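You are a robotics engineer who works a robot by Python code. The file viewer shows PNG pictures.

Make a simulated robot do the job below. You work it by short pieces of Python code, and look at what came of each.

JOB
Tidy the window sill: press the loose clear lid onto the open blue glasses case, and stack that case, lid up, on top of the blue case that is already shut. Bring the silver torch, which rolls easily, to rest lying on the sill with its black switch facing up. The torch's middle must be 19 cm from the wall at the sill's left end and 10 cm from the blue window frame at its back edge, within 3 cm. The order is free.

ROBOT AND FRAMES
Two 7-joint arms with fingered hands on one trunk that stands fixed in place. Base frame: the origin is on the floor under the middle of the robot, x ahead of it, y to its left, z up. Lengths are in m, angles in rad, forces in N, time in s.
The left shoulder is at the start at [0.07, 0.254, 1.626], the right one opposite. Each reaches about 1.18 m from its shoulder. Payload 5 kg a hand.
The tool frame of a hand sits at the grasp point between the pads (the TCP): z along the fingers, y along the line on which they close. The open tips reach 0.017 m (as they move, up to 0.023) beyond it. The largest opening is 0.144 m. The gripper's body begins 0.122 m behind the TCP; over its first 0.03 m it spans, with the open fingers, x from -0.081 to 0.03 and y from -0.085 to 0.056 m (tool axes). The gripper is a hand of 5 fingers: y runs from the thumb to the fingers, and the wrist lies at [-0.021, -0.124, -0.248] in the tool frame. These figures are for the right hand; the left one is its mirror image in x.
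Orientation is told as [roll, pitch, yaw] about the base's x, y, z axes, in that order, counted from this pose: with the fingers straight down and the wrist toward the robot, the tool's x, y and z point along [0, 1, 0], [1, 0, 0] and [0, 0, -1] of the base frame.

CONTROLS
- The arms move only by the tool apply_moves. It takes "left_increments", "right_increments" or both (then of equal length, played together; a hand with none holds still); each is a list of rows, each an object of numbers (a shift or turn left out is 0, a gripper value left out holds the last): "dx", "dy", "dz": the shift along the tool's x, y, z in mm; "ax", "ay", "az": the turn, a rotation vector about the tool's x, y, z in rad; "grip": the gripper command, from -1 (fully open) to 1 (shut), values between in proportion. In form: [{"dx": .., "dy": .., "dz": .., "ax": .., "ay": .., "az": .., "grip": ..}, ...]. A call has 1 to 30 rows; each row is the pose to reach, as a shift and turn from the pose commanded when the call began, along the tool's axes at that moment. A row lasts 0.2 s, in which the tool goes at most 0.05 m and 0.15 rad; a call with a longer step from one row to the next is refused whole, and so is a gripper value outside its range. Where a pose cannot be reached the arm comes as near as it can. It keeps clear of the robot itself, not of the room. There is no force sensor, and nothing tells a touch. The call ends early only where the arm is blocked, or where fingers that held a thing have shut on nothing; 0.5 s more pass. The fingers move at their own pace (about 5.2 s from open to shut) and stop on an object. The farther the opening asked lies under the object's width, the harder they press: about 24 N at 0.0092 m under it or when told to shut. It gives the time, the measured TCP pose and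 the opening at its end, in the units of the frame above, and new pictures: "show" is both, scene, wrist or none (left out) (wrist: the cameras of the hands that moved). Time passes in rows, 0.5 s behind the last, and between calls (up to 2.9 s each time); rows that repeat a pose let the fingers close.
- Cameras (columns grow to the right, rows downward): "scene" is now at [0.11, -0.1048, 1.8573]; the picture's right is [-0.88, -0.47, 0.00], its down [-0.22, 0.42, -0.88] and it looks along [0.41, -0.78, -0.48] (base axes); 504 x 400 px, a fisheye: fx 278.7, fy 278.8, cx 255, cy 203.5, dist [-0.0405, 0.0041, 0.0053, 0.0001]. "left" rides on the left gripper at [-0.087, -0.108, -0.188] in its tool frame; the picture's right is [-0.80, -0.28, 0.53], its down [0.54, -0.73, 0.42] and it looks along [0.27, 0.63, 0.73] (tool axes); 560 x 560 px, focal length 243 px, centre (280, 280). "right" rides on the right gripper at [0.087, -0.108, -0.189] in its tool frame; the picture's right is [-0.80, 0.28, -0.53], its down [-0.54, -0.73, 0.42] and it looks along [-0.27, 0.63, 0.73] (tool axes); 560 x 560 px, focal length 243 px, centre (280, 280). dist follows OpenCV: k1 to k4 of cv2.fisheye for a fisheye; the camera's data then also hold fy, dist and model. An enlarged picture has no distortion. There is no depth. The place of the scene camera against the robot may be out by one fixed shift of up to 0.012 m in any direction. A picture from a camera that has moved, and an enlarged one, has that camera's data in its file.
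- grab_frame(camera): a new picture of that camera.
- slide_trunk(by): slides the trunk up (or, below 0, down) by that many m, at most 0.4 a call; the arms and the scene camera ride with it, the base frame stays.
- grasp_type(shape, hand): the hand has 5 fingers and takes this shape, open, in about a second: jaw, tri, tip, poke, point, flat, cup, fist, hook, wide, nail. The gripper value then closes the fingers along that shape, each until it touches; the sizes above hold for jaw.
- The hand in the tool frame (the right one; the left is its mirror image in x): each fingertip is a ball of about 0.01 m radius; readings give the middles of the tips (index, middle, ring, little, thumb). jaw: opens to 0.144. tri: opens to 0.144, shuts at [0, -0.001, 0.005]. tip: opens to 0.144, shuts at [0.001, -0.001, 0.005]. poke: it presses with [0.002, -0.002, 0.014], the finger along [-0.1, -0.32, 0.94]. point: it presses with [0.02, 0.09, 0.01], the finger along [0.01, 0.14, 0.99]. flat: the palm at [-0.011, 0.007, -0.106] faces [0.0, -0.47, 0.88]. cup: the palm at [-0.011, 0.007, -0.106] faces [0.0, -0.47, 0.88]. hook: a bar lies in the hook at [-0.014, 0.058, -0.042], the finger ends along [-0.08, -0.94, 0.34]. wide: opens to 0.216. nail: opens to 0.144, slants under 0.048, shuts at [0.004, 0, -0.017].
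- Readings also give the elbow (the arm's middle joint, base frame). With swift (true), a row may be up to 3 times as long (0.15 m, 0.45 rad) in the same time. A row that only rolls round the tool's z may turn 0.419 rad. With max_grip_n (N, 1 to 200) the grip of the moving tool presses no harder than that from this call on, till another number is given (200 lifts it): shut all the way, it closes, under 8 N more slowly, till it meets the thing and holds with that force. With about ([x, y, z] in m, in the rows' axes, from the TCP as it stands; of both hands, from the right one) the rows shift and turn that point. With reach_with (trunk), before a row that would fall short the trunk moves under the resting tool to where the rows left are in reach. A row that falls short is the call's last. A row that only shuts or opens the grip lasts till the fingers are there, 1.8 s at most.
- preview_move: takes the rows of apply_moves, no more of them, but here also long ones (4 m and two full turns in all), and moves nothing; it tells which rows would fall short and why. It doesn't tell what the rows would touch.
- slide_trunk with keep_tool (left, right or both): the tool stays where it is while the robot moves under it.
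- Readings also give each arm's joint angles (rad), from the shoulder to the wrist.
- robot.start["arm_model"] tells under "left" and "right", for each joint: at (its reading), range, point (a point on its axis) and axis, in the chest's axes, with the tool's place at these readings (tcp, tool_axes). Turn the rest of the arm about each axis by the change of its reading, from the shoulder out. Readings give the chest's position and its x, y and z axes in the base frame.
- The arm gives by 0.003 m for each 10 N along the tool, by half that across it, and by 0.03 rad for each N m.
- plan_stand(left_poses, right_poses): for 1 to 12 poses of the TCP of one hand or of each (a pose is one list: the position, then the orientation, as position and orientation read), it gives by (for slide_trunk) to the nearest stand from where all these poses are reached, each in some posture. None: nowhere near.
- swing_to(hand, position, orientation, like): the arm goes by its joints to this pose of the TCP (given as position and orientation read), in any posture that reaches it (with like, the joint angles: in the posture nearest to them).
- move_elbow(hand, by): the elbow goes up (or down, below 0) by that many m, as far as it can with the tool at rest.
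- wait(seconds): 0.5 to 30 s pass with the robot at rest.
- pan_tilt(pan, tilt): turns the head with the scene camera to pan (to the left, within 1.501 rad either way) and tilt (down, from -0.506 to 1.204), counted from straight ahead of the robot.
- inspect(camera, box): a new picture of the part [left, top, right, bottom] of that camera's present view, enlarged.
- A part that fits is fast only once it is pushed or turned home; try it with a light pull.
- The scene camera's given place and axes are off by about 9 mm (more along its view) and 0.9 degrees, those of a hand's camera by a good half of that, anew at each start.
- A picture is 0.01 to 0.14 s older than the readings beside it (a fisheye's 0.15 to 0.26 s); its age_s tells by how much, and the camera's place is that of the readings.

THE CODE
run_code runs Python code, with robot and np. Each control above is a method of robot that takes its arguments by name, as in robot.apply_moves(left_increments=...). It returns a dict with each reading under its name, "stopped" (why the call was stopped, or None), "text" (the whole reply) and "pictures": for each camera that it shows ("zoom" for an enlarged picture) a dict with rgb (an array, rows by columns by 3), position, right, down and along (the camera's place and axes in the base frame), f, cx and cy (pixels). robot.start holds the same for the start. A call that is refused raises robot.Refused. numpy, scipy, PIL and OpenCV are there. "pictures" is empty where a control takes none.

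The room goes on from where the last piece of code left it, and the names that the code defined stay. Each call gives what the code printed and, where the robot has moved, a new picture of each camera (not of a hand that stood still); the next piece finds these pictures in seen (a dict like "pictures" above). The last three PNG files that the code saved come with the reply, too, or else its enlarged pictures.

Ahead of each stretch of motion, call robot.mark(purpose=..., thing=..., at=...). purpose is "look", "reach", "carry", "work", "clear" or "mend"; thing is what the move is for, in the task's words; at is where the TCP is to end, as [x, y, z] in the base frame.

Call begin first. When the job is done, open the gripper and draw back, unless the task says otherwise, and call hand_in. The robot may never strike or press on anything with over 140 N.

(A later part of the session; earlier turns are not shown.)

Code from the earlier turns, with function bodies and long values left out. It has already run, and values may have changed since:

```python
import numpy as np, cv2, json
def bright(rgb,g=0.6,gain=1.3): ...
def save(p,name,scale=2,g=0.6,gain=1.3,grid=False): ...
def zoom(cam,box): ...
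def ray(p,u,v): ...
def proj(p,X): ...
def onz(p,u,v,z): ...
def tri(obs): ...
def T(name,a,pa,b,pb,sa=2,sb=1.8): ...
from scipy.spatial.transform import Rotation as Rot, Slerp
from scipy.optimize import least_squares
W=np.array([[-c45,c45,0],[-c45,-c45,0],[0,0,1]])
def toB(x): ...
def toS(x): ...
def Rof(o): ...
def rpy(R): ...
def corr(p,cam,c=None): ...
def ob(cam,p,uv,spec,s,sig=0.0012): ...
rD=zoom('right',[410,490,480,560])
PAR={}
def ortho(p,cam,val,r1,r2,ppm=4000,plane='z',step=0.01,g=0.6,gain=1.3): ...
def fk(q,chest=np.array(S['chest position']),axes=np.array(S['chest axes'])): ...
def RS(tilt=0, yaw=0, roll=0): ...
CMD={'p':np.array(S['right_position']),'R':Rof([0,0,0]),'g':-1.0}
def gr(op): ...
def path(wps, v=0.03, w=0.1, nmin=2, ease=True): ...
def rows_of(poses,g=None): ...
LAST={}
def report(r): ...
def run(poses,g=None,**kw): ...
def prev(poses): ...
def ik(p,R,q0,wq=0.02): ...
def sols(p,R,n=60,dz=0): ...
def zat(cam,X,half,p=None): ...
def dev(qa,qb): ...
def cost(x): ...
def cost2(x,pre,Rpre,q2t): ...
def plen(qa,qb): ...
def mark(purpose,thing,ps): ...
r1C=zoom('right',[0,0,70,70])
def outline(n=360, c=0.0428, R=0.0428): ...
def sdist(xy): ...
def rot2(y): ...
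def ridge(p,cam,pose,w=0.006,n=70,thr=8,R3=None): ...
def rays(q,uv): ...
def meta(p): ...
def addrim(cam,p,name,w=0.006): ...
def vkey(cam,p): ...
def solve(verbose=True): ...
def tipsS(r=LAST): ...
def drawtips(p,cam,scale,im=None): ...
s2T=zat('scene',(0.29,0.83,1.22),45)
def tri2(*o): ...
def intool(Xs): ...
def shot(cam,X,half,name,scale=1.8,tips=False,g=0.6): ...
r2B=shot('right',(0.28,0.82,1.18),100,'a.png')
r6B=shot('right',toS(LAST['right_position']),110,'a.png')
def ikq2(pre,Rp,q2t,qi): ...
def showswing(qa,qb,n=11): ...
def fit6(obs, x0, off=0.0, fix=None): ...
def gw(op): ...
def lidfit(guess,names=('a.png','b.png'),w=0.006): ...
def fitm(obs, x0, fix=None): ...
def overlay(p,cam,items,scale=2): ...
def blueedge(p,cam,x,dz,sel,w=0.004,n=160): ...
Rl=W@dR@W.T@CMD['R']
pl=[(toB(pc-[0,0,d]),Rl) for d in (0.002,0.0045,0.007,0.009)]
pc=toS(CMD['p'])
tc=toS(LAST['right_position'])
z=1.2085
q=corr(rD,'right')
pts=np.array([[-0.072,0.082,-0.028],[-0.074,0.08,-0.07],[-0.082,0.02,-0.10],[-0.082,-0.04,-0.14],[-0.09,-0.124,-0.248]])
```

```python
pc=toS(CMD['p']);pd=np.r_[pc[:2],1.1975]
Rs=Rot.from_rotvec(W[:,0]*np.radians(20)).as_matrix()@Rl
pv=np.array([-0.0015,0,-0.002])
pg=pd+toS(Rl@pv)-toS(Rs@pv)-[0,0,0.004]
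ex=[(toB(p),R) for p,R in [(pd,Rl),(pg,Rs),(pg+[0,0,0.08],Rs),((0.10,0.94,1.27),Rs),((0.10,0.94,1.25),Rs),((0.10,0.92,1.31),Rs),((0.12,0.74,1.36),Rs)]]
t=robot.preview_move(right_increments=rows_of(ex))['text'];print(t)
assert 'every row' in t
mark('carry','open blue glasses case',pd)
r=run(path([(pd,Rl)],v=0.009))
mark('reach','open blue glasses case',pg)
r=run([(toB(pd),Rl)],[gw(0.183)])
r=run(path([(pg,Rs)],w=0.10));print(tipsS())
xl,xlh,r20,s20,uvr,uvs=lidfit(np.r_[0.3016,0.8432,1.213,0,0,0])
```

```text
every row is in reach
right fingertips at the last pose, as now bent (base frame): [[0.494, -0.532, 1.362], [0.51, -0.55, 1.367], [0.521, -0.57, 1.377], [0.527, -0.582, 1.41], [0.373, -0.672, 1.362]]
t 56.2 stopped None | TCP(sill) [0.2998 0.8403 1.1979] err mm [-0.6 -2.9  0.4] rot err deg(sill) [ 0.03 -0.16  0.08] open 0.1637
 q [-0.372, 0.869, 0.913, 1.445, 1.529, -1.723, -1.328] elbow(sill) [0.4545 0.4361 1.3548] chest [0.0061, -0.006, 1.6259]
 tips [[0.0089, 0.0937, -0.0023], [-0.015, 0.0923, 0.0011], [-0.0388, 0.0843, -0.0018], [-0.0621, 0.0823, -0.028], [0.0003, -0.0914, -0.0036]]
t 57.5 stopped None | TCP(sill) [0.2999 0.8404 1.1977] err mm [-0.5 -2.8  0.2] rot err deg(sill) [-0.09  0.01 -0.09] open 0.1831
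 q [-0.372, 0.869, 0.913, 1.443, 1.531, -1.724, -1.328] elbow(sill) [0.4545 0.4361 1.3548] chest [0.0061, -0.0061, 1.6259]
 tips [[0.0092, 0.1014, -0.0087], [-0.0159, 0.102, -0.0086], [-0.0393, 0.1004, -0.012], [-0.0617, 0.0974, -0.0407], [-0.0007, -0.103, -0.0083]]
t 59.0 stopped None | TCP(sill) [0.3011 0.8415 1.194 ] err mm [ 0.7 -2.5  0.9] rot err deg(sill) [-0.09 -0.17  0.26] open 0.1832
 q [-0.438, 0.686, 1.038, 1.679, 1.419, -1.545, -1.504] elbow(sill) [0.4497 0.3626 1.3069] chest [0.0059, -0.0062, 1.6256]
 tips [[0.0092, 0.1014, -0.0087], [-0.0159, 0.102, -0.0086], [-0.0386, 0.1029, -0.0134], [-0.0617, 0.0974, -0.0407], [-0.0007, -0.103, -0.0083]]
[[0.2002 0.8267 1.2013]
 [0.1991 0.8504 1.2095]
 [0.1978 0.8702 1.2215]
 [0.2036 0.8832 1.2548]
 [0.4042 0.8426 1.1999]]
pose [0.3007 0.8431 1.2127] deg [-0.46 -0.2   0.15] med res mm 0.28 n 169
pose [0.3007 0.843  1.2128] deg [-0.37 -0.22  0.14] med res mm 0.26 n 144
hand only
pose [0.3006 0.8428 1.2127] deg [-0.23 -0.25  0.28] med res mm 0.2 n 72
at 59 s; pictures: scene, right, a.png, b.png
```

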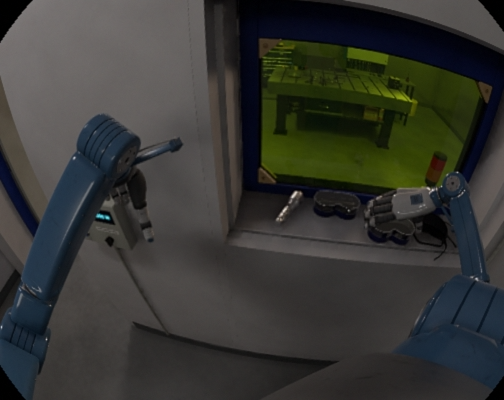

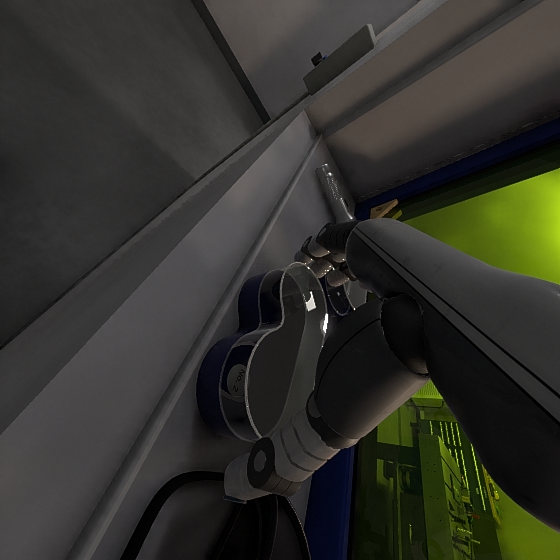

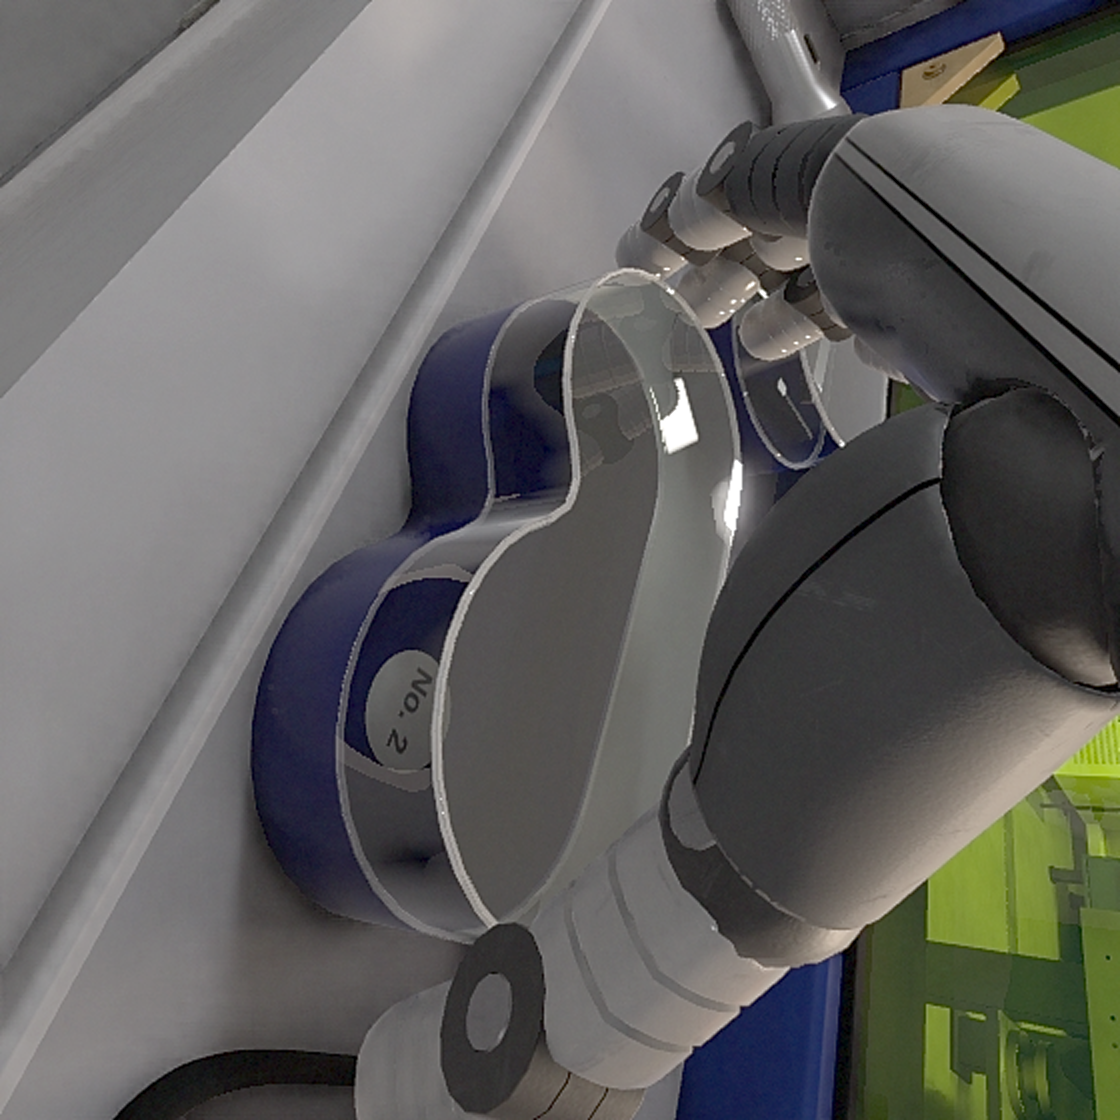

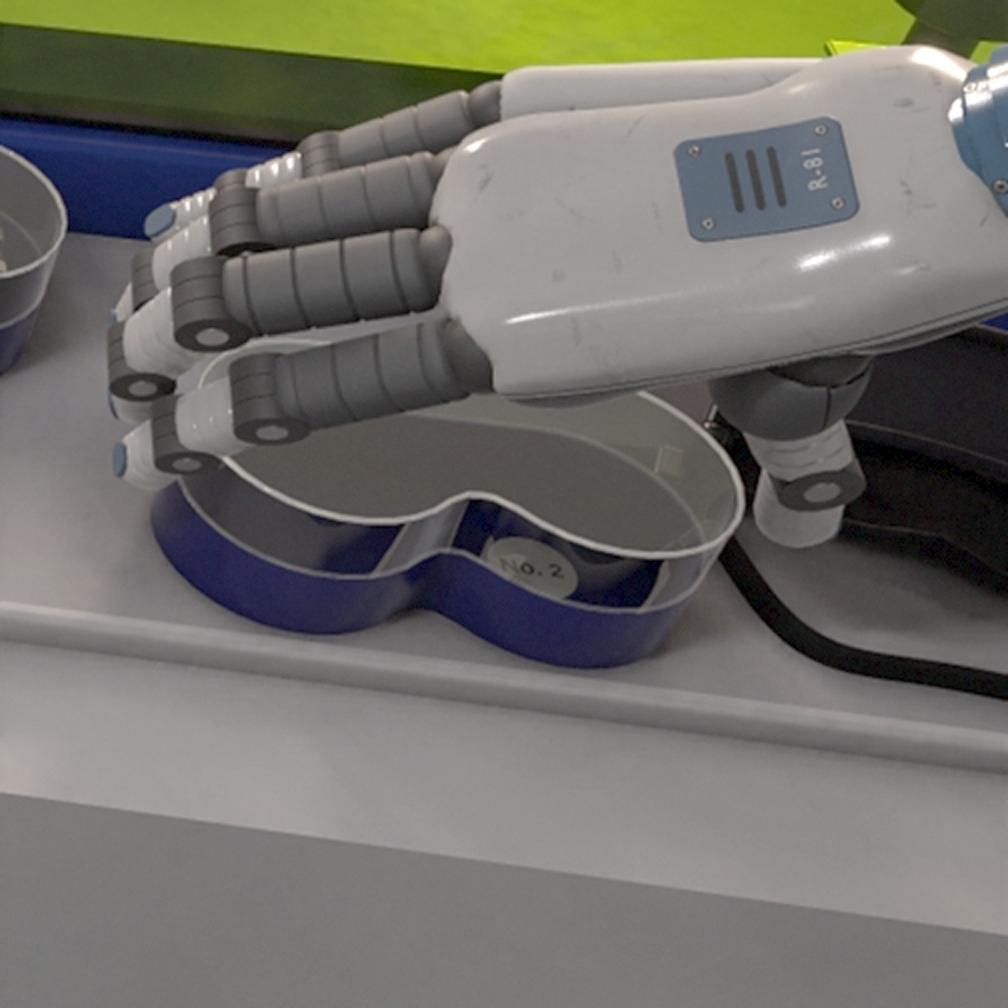

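```python
mark('reach','open blue glasses case',pg)
r=run([(toB(pg),Rs)],[gw(0.160)],max_grip_n=18);print(tipsS())
xl,xlh,r21,s21,uvr,uvs=lidfit(np.r_[0.3007,0.843,1.213,0,0,0])
assert 0.160<r['right_opening']<0.170 and abs(xl[3:]).max()<0.07
sh=np.array([PAR['shut_a']-xl[0],PAR['shut_b']-xl[1],PAR['shut_z']-PAR['z1']]);print(sh)
pt=pg+sh
mark('carry','open blue glasses case',pt)
pl=path([(pg+[-0.004,0,0.05],Rs),(pg+[-0.06,0.02,0.085],Rs),(pt+[0.02,-0.012,0.024],Rs),(pt+[0,-0.001,0.009],Rs)],v=0.024)
r=run(pl);print(tipsS())
tc=toS(LAST['right_position'])
xl,xlh,r22,s22,uvr,uvs=lidfit(np.r_[xl[:3]+sh+[0,-0.001,0.009],xl[3:]])
s23=shot('scene',(0.07,0.93,1.23),50,'c.png',2)
```

```text
t 60.3 stopped None | TCP(sill) [0.3016 0.8405 1.1939] err mm [ 1.2 -3.4  0.8] rot err deg(sill) [-0.39  0.05  0.33] open 0.1628
 q [-0.438, 0.686, 1.04, 1.676, 1.424, -1.548, -1.503] elbow(sill) [0.4491 0.3628 1.3053] chest [0.0059, -0.0062, 1.6256]
 tips [[0.0084, 0.0932, -0.0019], [-0.0154, 0.0933, 0.0], [-0.0391, 0.0867, -0.0019], [-0.0613, 0.0796, -0.0266], [0.0005, -0.0903, -0.0019]]
[[0.2087 0.8289 1.1953]
 [0.208  0.8521 1.2012]
 [0.2141 0.8741 1.2106]
 [0.2216 0.8873 1.241 ]
 [0.3919 0.8424 1.1933]]
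pose [0.3012 0.8429 1.2142] deg [ 0.09 -0.4  -1.34] med res mm 0.59 n 145
pose [0.3015 0.8428 1.2141] deg [ 0.21 -0.21 -1.22] med res mm 0.48 n 122
hand only
pose [0.301  0.8434 1.2139] deg [-0.43 -0.18 -1.38] med res mm 0.19 n 59
[-0.2012  0.0967  0.0577]
t 63.6 stopped None | TCP(sill) [0.1008 0.9354 1.2616] err mm [ 1.7 -4.3  1.8] rot err deg(sill) [-0.27 -0.06  0.04] open 0.1632
 q [-0.122, 0.932, 0.578, 1.658, 1.372, -1.372, -1.157] elbow(sill) [0.4064 0.5011 1.3575] chest [0.008, -0.0055, 1.6245]
 tips [[0.0085, 0.092, -0.0009], [-0.0148, 0.092, 0.0011], [-0.0386, 0.0847, -0.001], [-0.0616, 0.0778, -0.0261], [0.0001, -0.0915, -0.0027]]
[[0.0091 0.9245 1.2618]
 [0.0086 0.9472 1.2675]
 [0.0155 0.9692 1.2771]
 [0.0227 0.9829 1.3082]
 [0.1924 0.9369 1.262 ]]
pose [0.1001 0.9364 1.2825] deg [ 2.52 -1.8  -1.79] med res mm 0.32 n 136
pose [0.1002 0.9363 1.2825] deg [ 2.51 -1.7  -1.71] med res mm 0.24 n 111
hand only
pose [0.1019 0.9347 1.2845] deg [ 2.68 -2.43 -2.06] med res mm 0.19 n 54
at 64 s; pictures: scene, right, a.png, b.png, c.png
```

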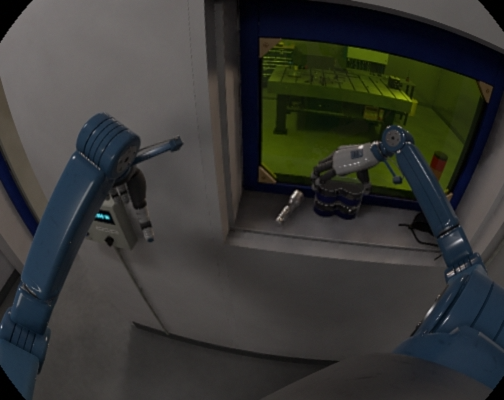

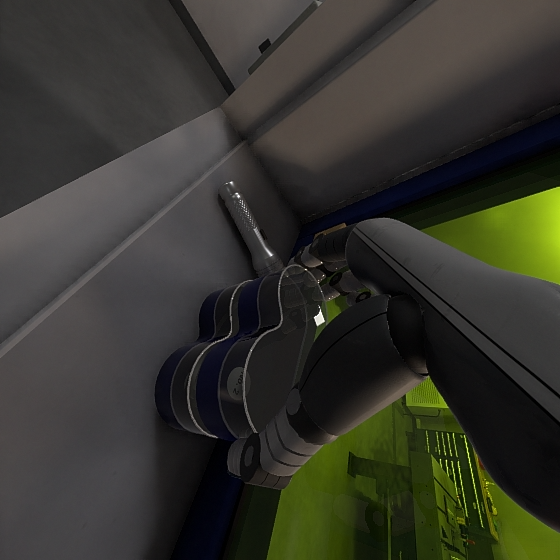

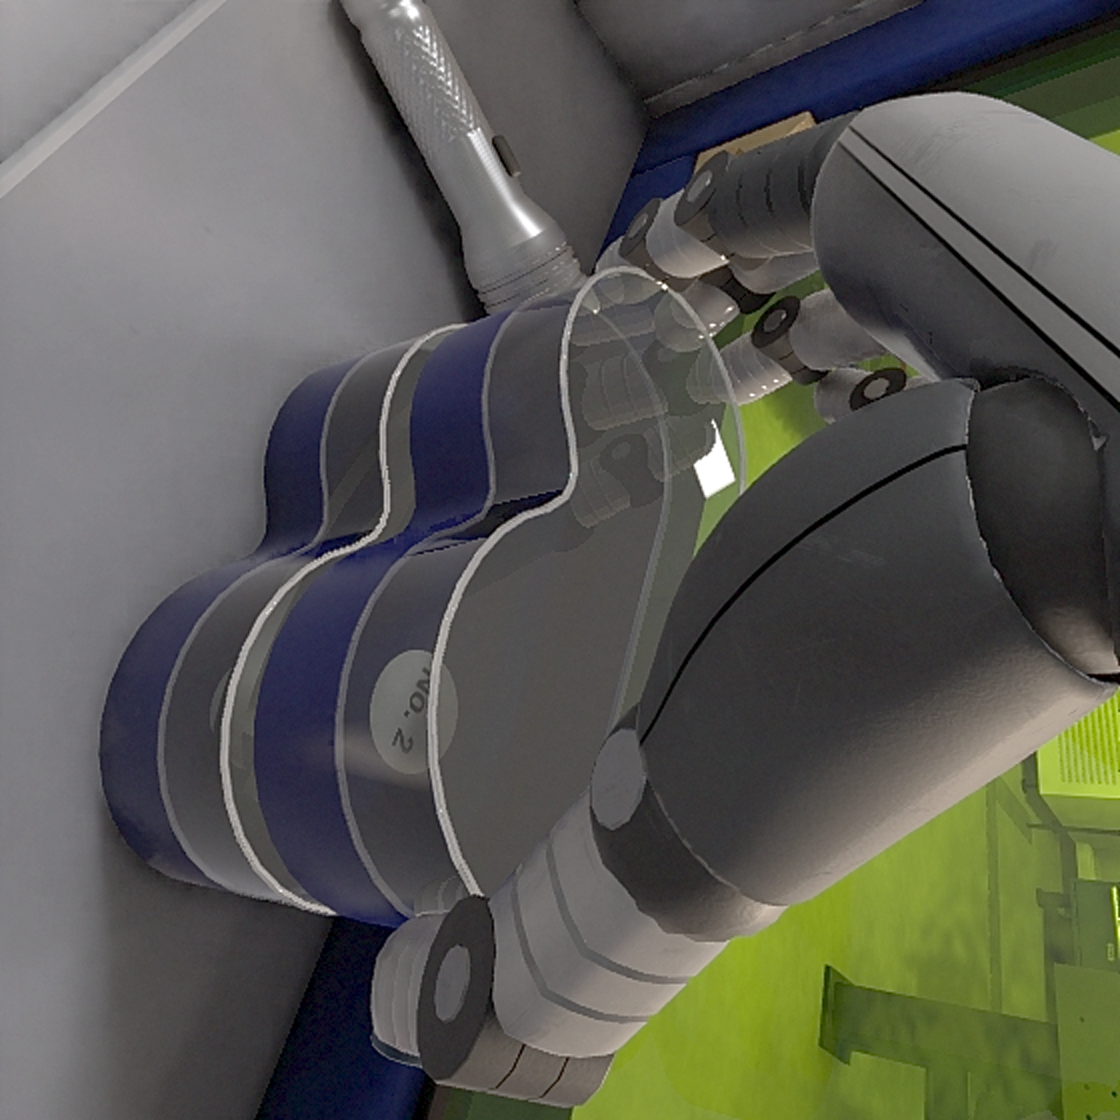

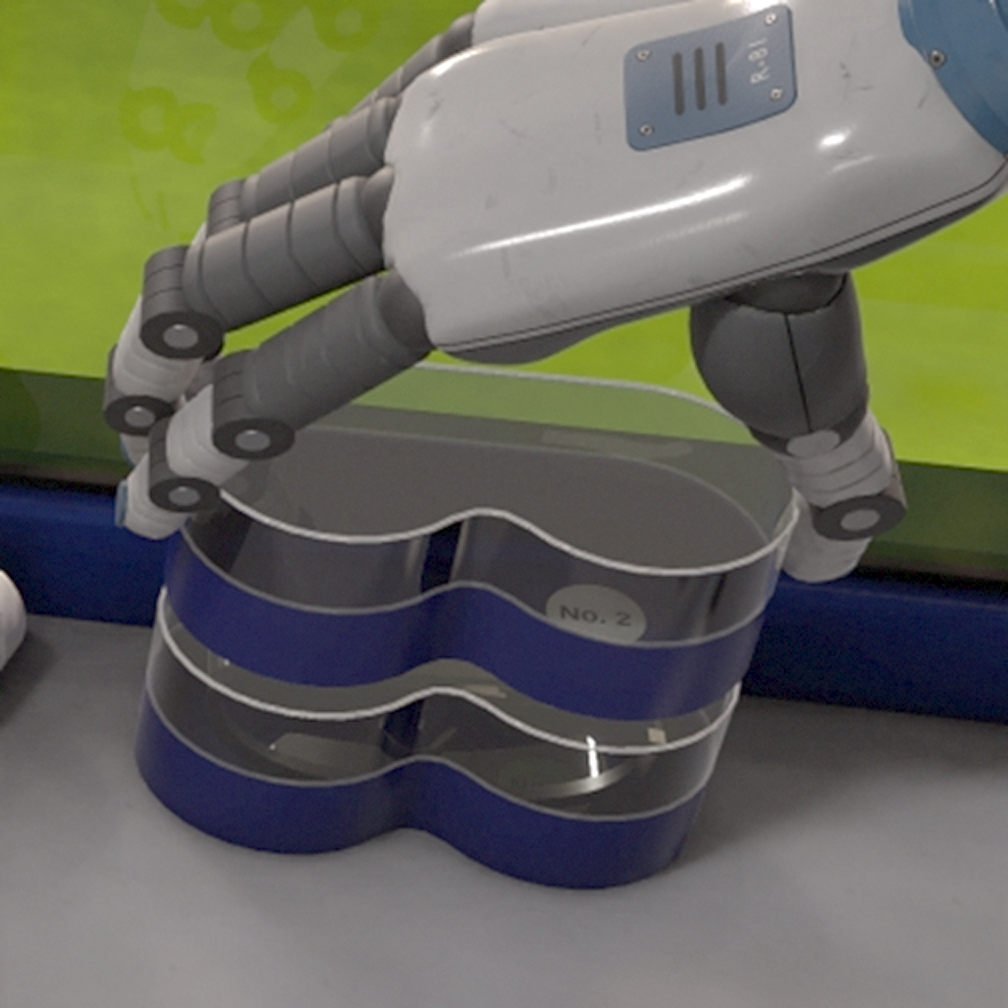

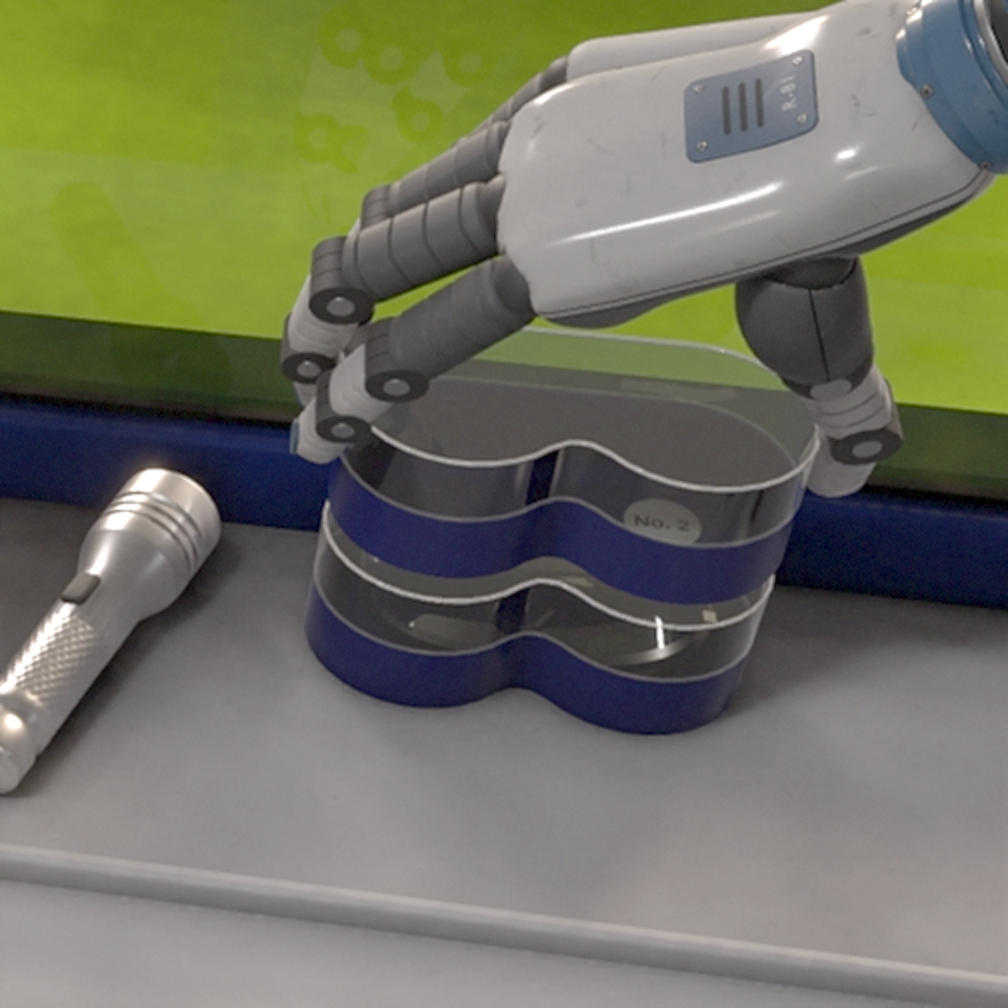

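```python
dR=Rot.from_rotvec(-xl[3:]).as_matrix();piv=xl[:3];tc=toS(LAST['right_position'])
goal=np.array([PAR['shut_a'],PAR['shut_b'],2*PAR['shut_z']-PAR['z1']-0.0008])
pc=toS(CMD['p'])+(dR@(tc-piv)-(tc-piv))+goal-piv;Rt=W@dR@W.T@CMD['R'];print(pc)
mark('carry','open blue glasses case',pc)
r=run([(toB(pc+[0,0,d]),Rt) for d in (0.009,0.005,0.002,0)])
xl,xlh,r24,s24,uvr,uvs=lidfit(np.r_[goal,0,0,0])
if abs(xl[2]-1.2706)<0.0025:
    mark('clear','open blue glasses case',pc)
    r=run([(toB(pc),Rt)],[gw(0.19)]);print(tipsS())
    xl,xlh,r24,s24,uvr,uvs=lidfit(np.r_[goal,0,0,0])
```

```text
[0.0986 0.942  1.2471]
t 64.9 stopped None | TCP(sill) [0.0978 0.9394 1.2504] err mm [-0.8 -2.6  3.3] rot err deg(sill) [ 0.17 -0.13  0.07] open 0.1641
 q [-0.091, 0.934, 0.552, 1.593, 1.421, -1.388, -1.206] elbow(sill) [0.3986 0.509  1.36  ] chest [0.0079, -0.0049, 1.6248]
 tips [[0.0085, 0.092, -0.0009], [-0.016, 0.0912, 0.0003], [-0.0386, 0.0847, -0.001], [-0.061, 0.0789, -0.026], [-0.0019, -0.0926, -0.0043]]
pose [0.0991 0.9418 1.2703] deg [-0.55 -0.27  0.35] med res mm 0.36 n 142
pose [0.0992 0.9414 1.2707] deg [-0.48 -0.37  0.33] med res mm 0.31 n 111
hand only
pose [0.0993 0.9413 1.2707] deg [-0.19 -0.5   0.37] med res mm 0.22 n 58
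t 66.4 stopped None | TCP(sill) [0.0987 0.9389 1.247 ] err mm [ 0.1 -3.1 -0.1] rot err deg(sill) [ 0.05 -0.02  0.07] open 0.1912
 q [-0.093, 0.929, 0.553, 1.59, 1.422, -1.386, -1.211] elbow(sill) [0.3994 0.5085 1.3588] chest [0.0084, -0.0054, 1.6247]
 tips [[0.0095, 0.105, -0.0133], [-0.0163, 0.1052, -0.0103], [-0.0383, 0.1063, -0.016], [-0.0614, 0.1009, -0.0432], [0.0001, -0.1064, -0.0112]]
[[-0.0047  0.9201  1.2627]
 [-0.0061  0.9456  1.2674]
 [-0.0076  0.9649  1.2793]
 [-0.0012  0.9794  1.3117]
 [ 0.2056  0.9416  1.2518]]
pose [0.0983 0.9426 1.2702] deg [-0.33 -0.36  0.45] med res mm 0.38 n 120
pose [0.0986 0.9421 1.271 ] deg [ 0.17 -0.71  0.14] med res mm 0.3 n 118
hand only
pose [0.0981 0.9426 1.27  ] deg [-0.24 -0.29  0.59] med res mm 0.22 n 61
at 66 s; pictures: scene, right, a.png, b.png
```

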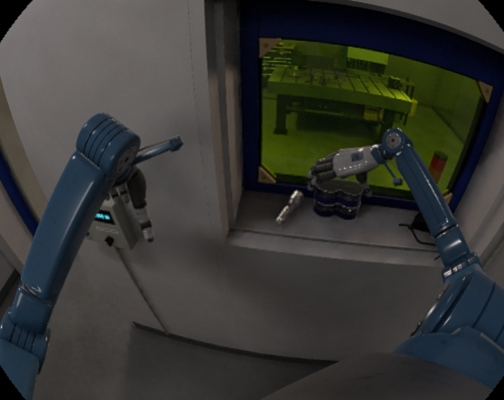

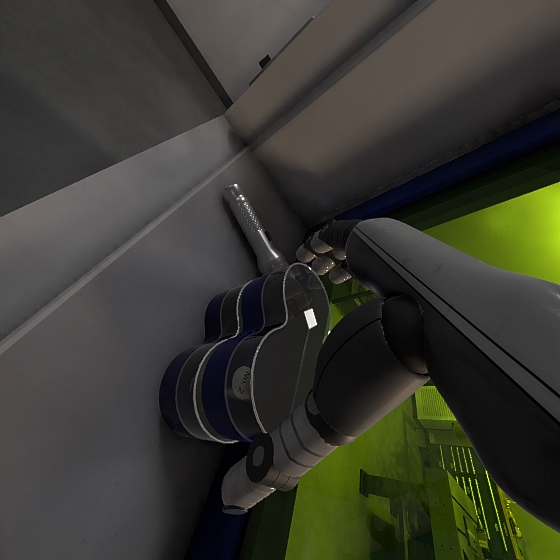

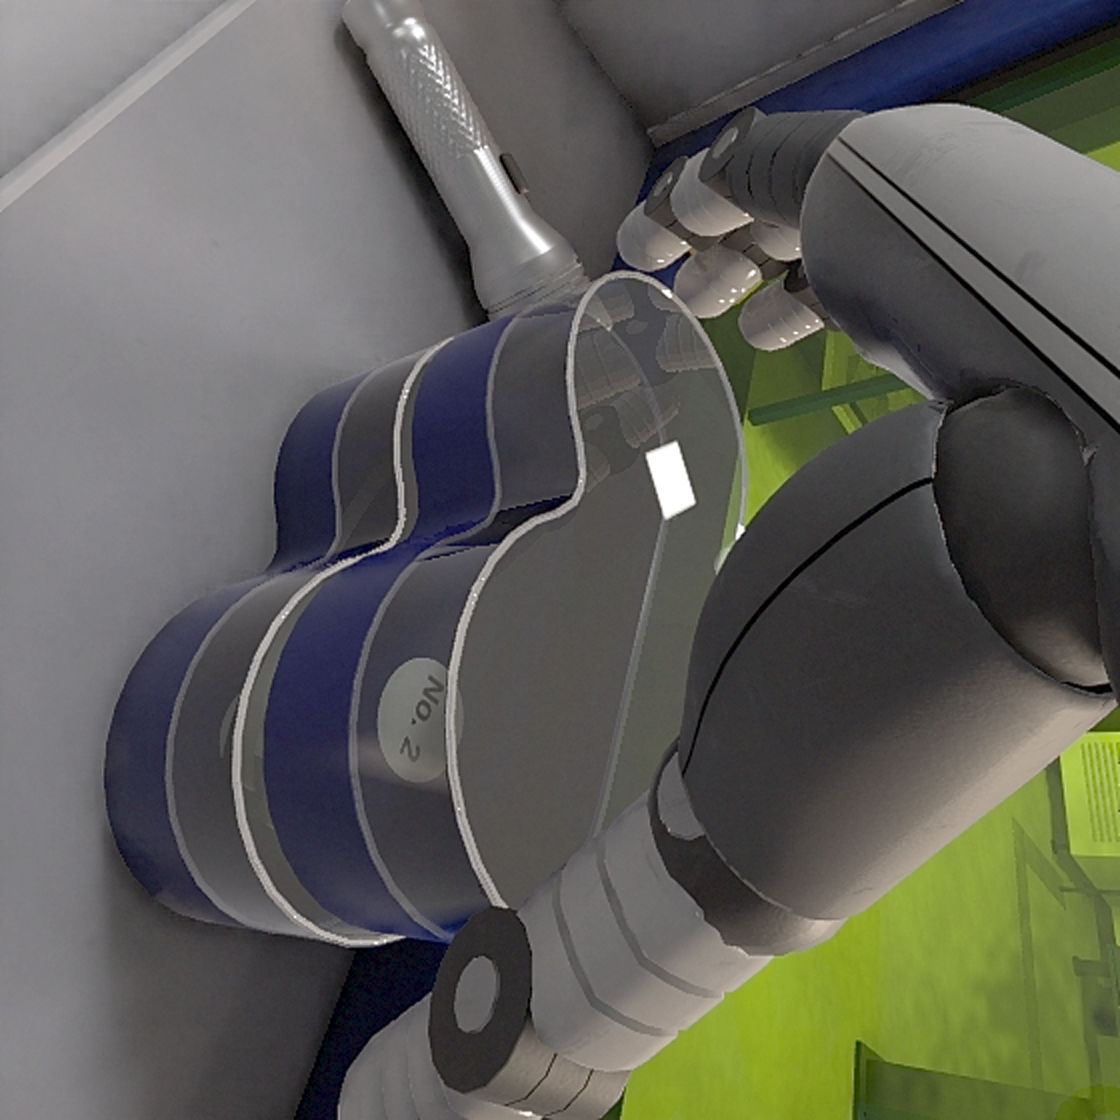

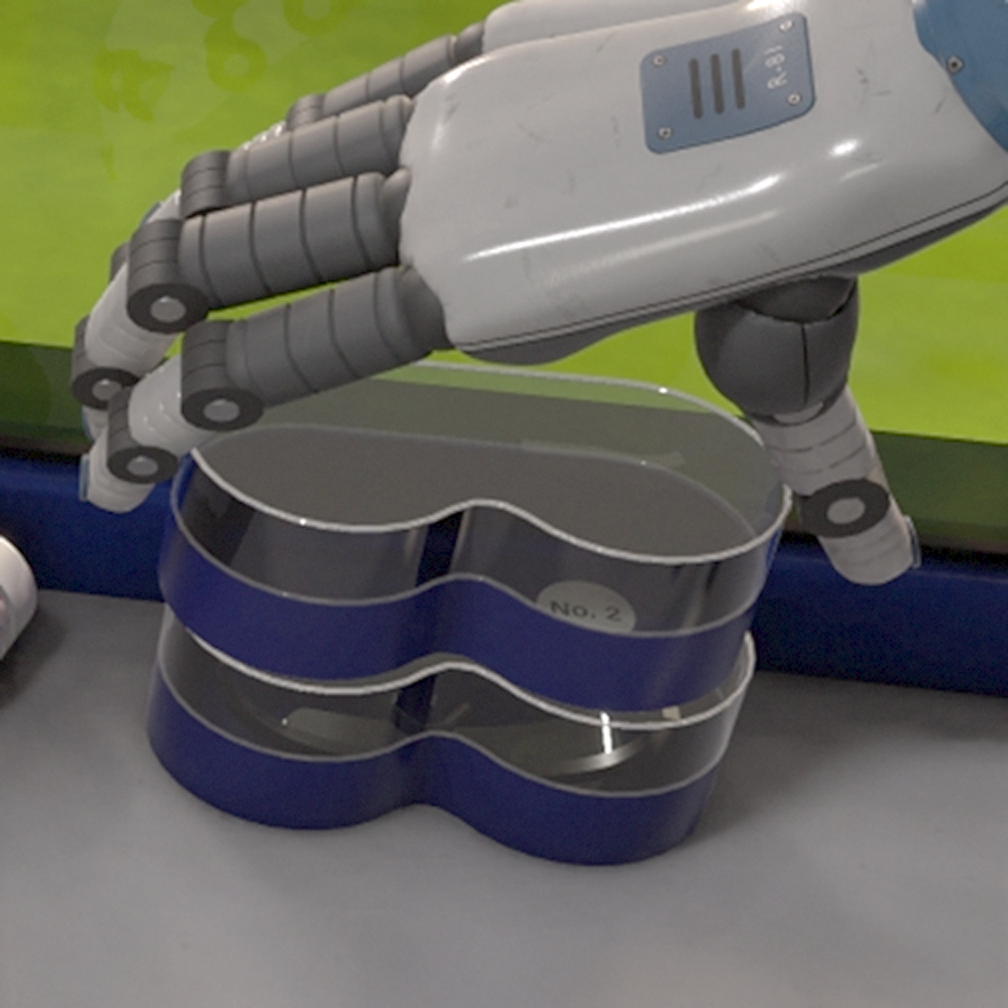

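```python
mark('clear','open blue glasses case',(0.16,0.74,1.40))
pl=path([(pc+[0,-0.02,0.05],Rt),((0.16,0.74,1.40),Rt)],v=0.03)
t=robot.preview_move(right_increments=rows_of(pl))['text'];print(t)
assert 'every row' in t
r=run(pl,-1.0)
sF=shot('scene',(-0.06,0.90,1.18),34,'a.png',2);rF=shot('right',(-0.06,0.90,1.18),55,'b.png',1.8);sG=shot('scene',(0.2,0.88,1.18),130,'c.png',2.4)
```

```text
every row is in reach
right fingertips at the last pose, as now bent (base frame): [[0.468, -0.549, 1.416], [0.486, -0.566, 1.422], [0.502, -0.579, 1.434], [0.508, -0.594, 1.466], [0.334, -0.713, 1.406]]
t 69.2 stopped None | TCP(sill) [0.1602 0.7375 1.4003] err mm [ 0.2 -2.5  0.3] rot err deg(sill) [ 0.05 -0.02  0.02] open 0.2158
 q [-0.408, 0.812, 1.124, 2.157, 1.585, -1.698, -0.895] elbow(sill) [0.4583 0.4098 1.3446] chest [0.0062, -0.0057, 1.6248]
 tips [[0.0092, 0.1176, -0.0253], [-0.0156, 0.1182, -0.0241], [-0.0386, 0.1189, -0.0284], [-0.0657, 0.1126, -0.0574], [0.0006, -0.1195, -0.0233]]
at 69 s; pictures: scene, right, a.png, b.png, c.png
```

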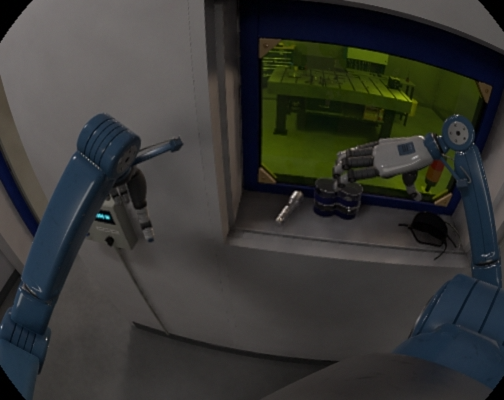

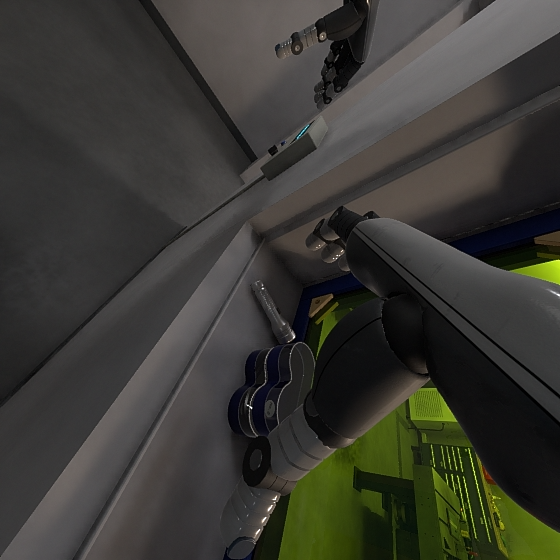

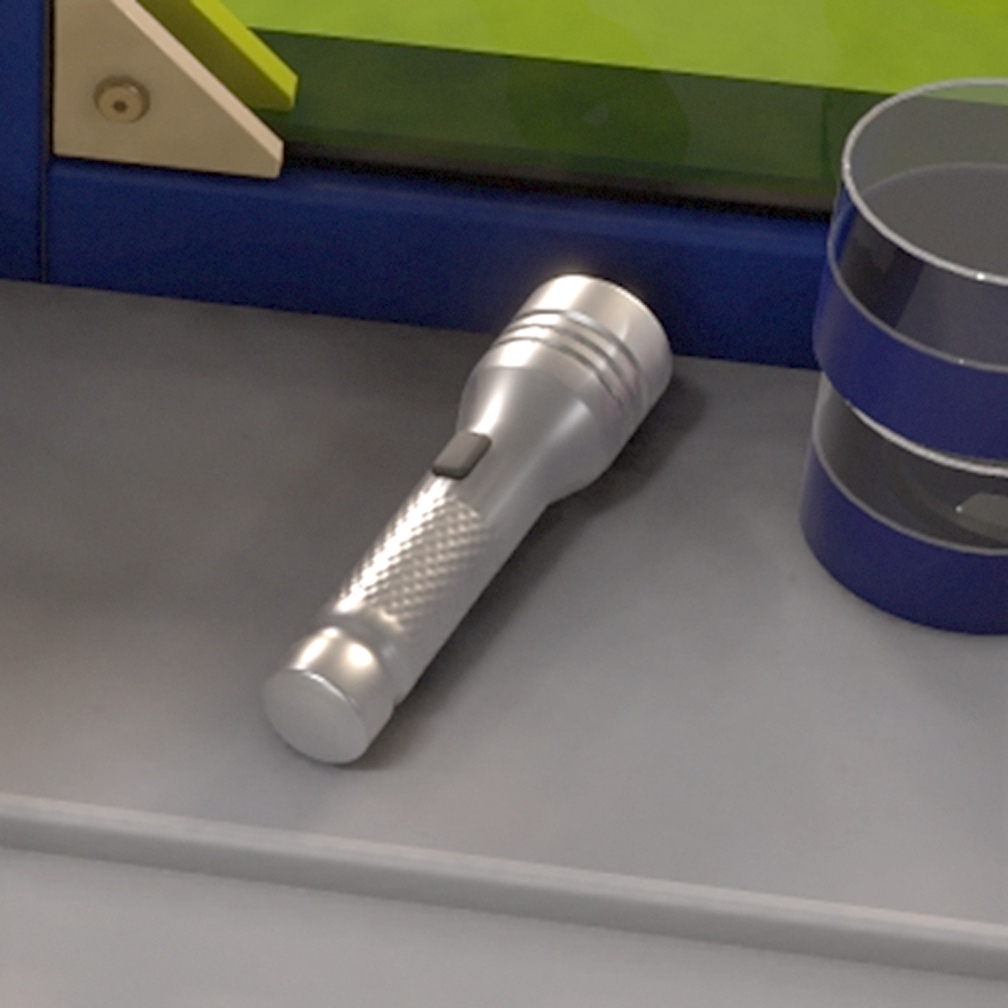

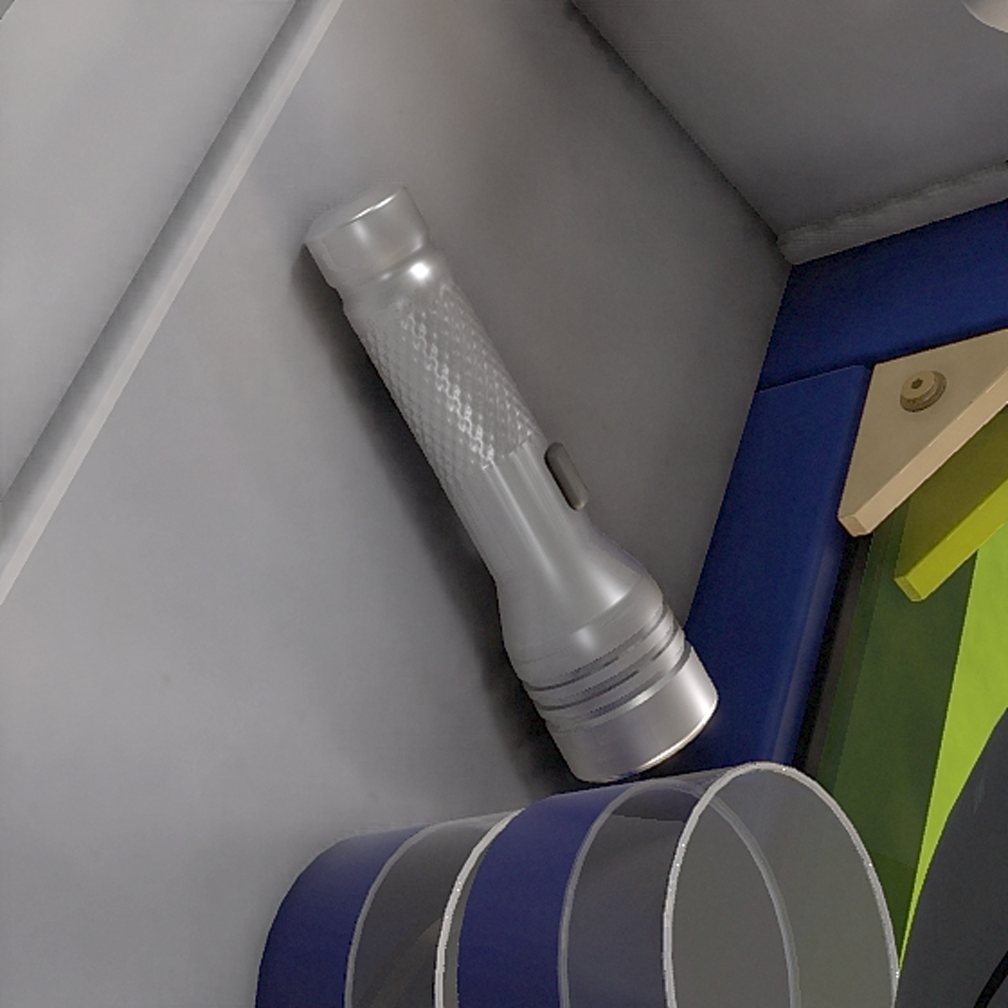

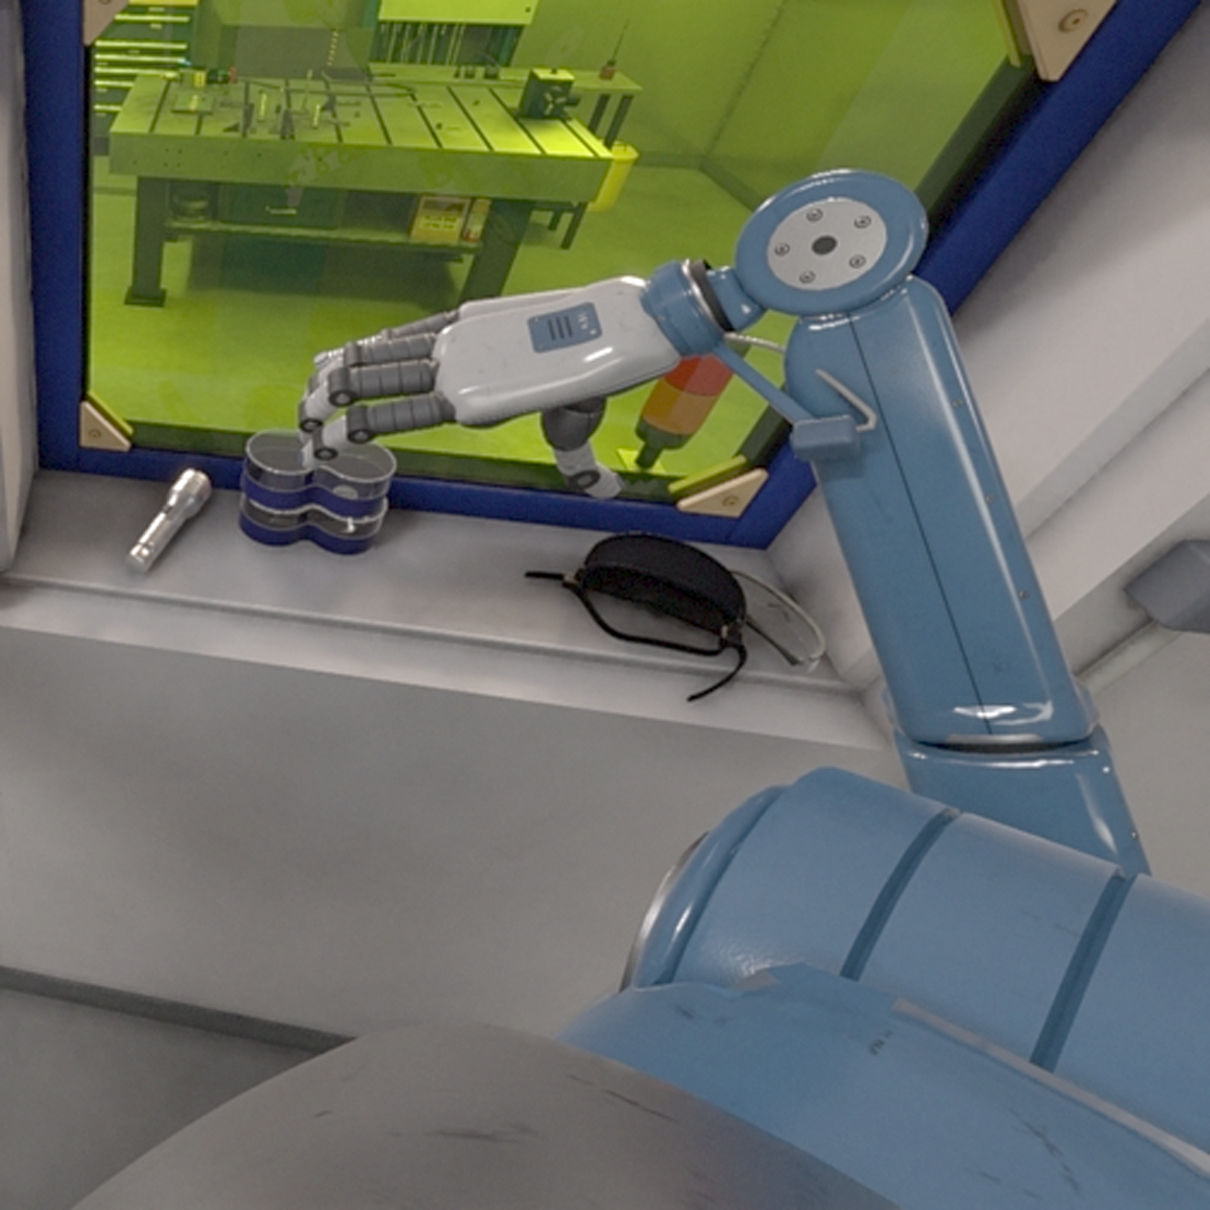

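```python
tail,e1=tri2(('scene',sF,(316,716),2),('right',rF,(352,213),1.8))
head,e2=tri2(('scene',sF,(598,341),2),('right',rF,(645,733),1.8))
sw,e3=tri2(('scene',sF,(460,451),2),('right',rF,(572,473),1.8))
mid=(tail+head)/2;ax=(head-tail)/np.linalg.norm(head-tail);n=sw-mid;n-=ax*(n@ax)
print(tail,head,sw,e1,e2,e3)
print('from wall',mid[0]+0.254,'from frame',PAR['bW']-mid[1],'switch tilt',np.degrees(np.arccos(n[2]/np.linalg.norm(n))))
```

```text
[-0.0986  0.8237  1.1721] [-0.0399  0.972   1.1808] [-0.0723  0.9052  1.1936] [0.0004, 0.0004] [0.0003, 0.0003] [0.0, 0.0]
from wall 0.18470795308376506 from frame 0.1031182450078203 switch tilt 18.600057145797013
at 69 s; pictures: none, as the robot has not moved
```

```python
sZ=shot('scene',(-0.072,0.895,1.18),13,'a.png',2,g=0.8);rZ=shot('right',(-0.072,0.895,1.18),24,'b.png',1.8,g=0.6)
```

```text
at 69 s; pictures: a.png, b.png
```

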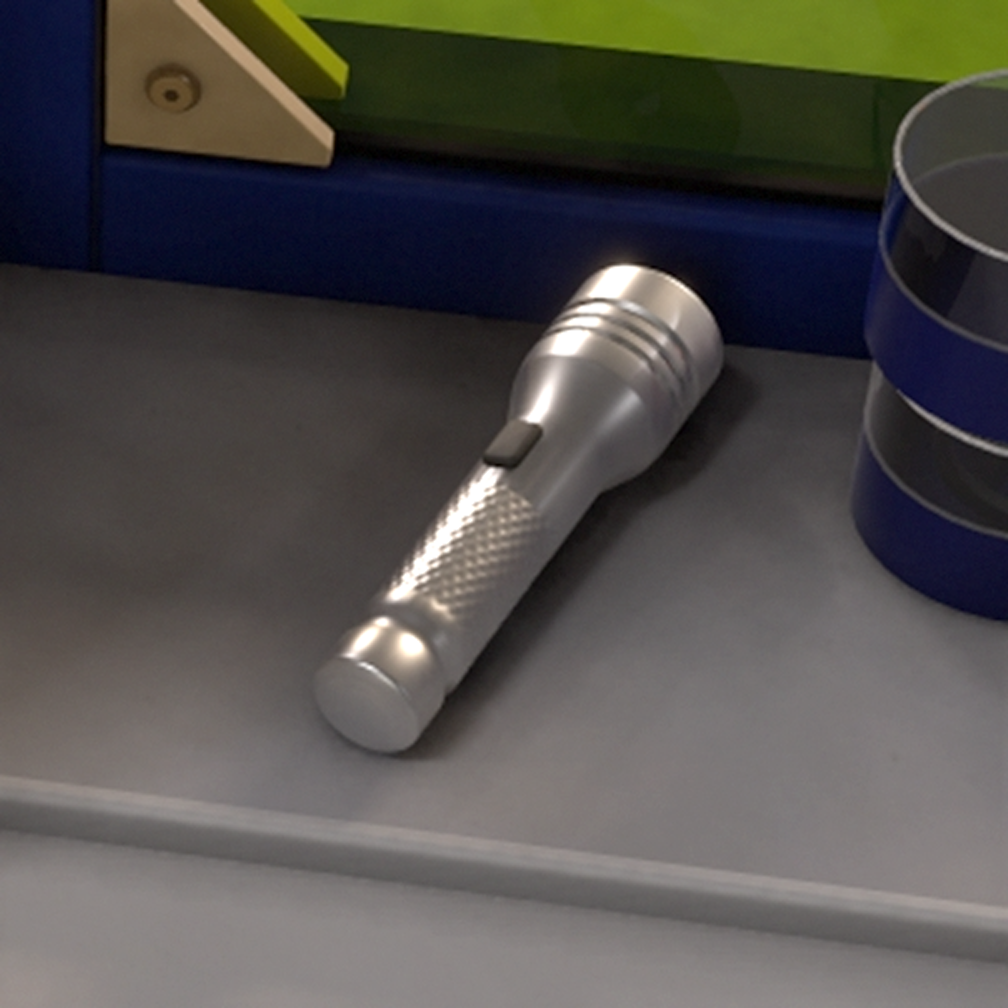

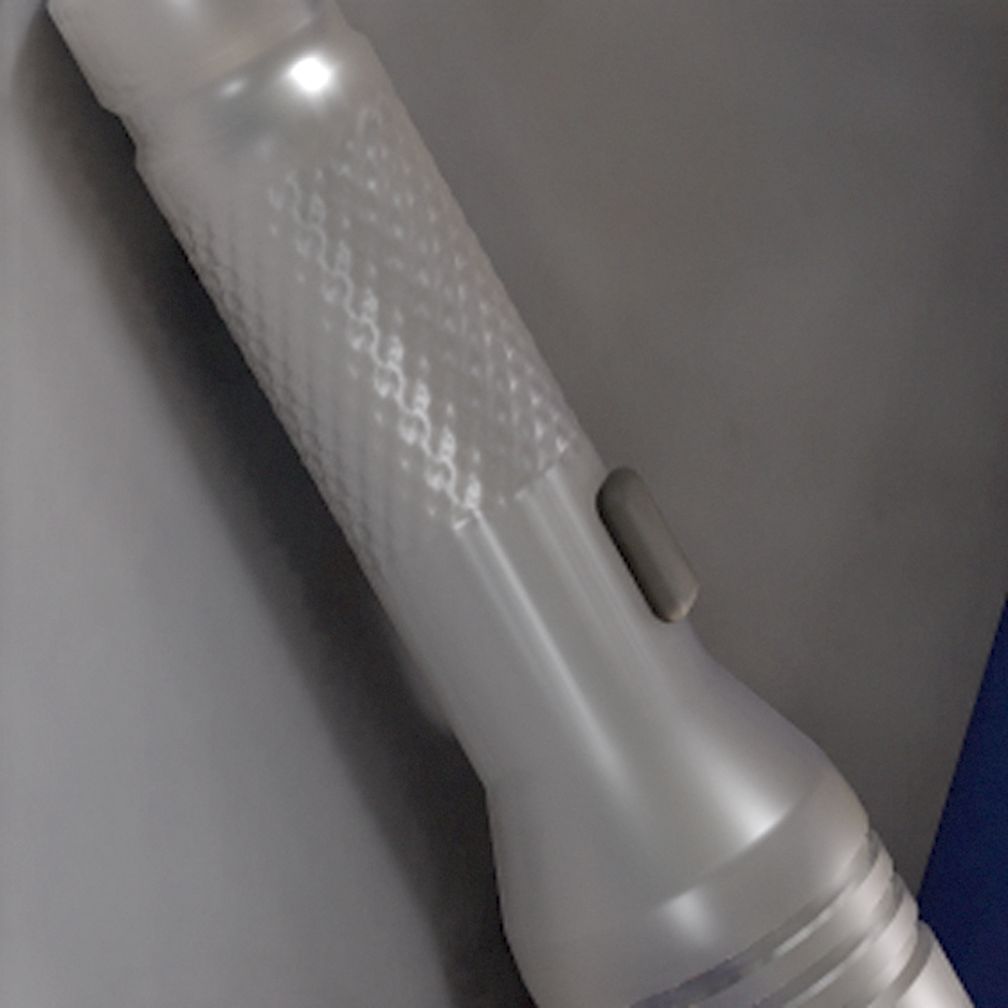

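```python
def frac(cam,p,s,L,Rr,swp,ax):
    q=corr(p,cam);up=np.array([0,0,1.]);up-=ax*(up@ax);up/=np.linalg.norm(up);lf=np.cross(up,ax)
    def ang(uv):
        d=toS(ray(q,uv[0]/s,uv[1]/s)[1]);return np.arctan2(d@lf,-d@up)
    aL=np.mean([ang(u) for u in L]);aR=np.mean([ang(u) for u in Rr]);c=(aL+aR)/2
    return c,(ang(swp)-c)/((aL-aR)/2)
def tilt(V):
    so=least_squares(lambda x:[x[1]*np.sin(x[0]+c)-f for c,f in V],[0.2,1.17]);print([(round(np.degrees(c),1),round(f,2)) for c,f in V],'tilt',np.degrees(so.x[0]),'rho',so.x[1],so.fun)
ax=np.array([np.cos(np.radians(68.7)),np.sin(np.radians(68.7)),0.048]);ax/=np.linalg.norm(ax)
tilt([frac('scene',sZ,2,[(440,515),(390,581)],[(560,548),(500,626)],(511,441),ax),
 frac('right',rZ,1.8,[(590,441),(480,243)],[(380,597),(250,367)],(659,535),ax),
 frac('right',r6B,1.8,[(440,362),(360,313)],[(480,549),(340,476)],(588,452),ax)])
ax0=np.array([np.cos(0.03),np.sin(0.03),0.048]);ax0/=np.linalg.norm(ax0)
print('at the start')
tilt([frac('right',r2B,1.8,[(480,362),(400,313)],[(480,560),(340,476)],(617,458),ax0),frac('scene',s2T,2,[(300,516),(360,521)],[(300,591),(260,588)],(413,523),ax0)])
```

```text
[(np.float64(22.4), np.float64(0.8)), (np.float64(49.0), np.float64(1.11)), (np.float64(33.7), np.float64(0.95))] tilt 19.37477490589379 rho 1.1939100577953672 [-0.004  -0.003   0.0069]
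at the start
[(np.float64(18.2), np.float64(0.84)), (np.float64(44.4), np.float64(1.04))] tilt 34.70042735582262 rho 1.0575904594595393 [ 0. -0.]
at 69 s; pictures: none, as the robot has not moved
```

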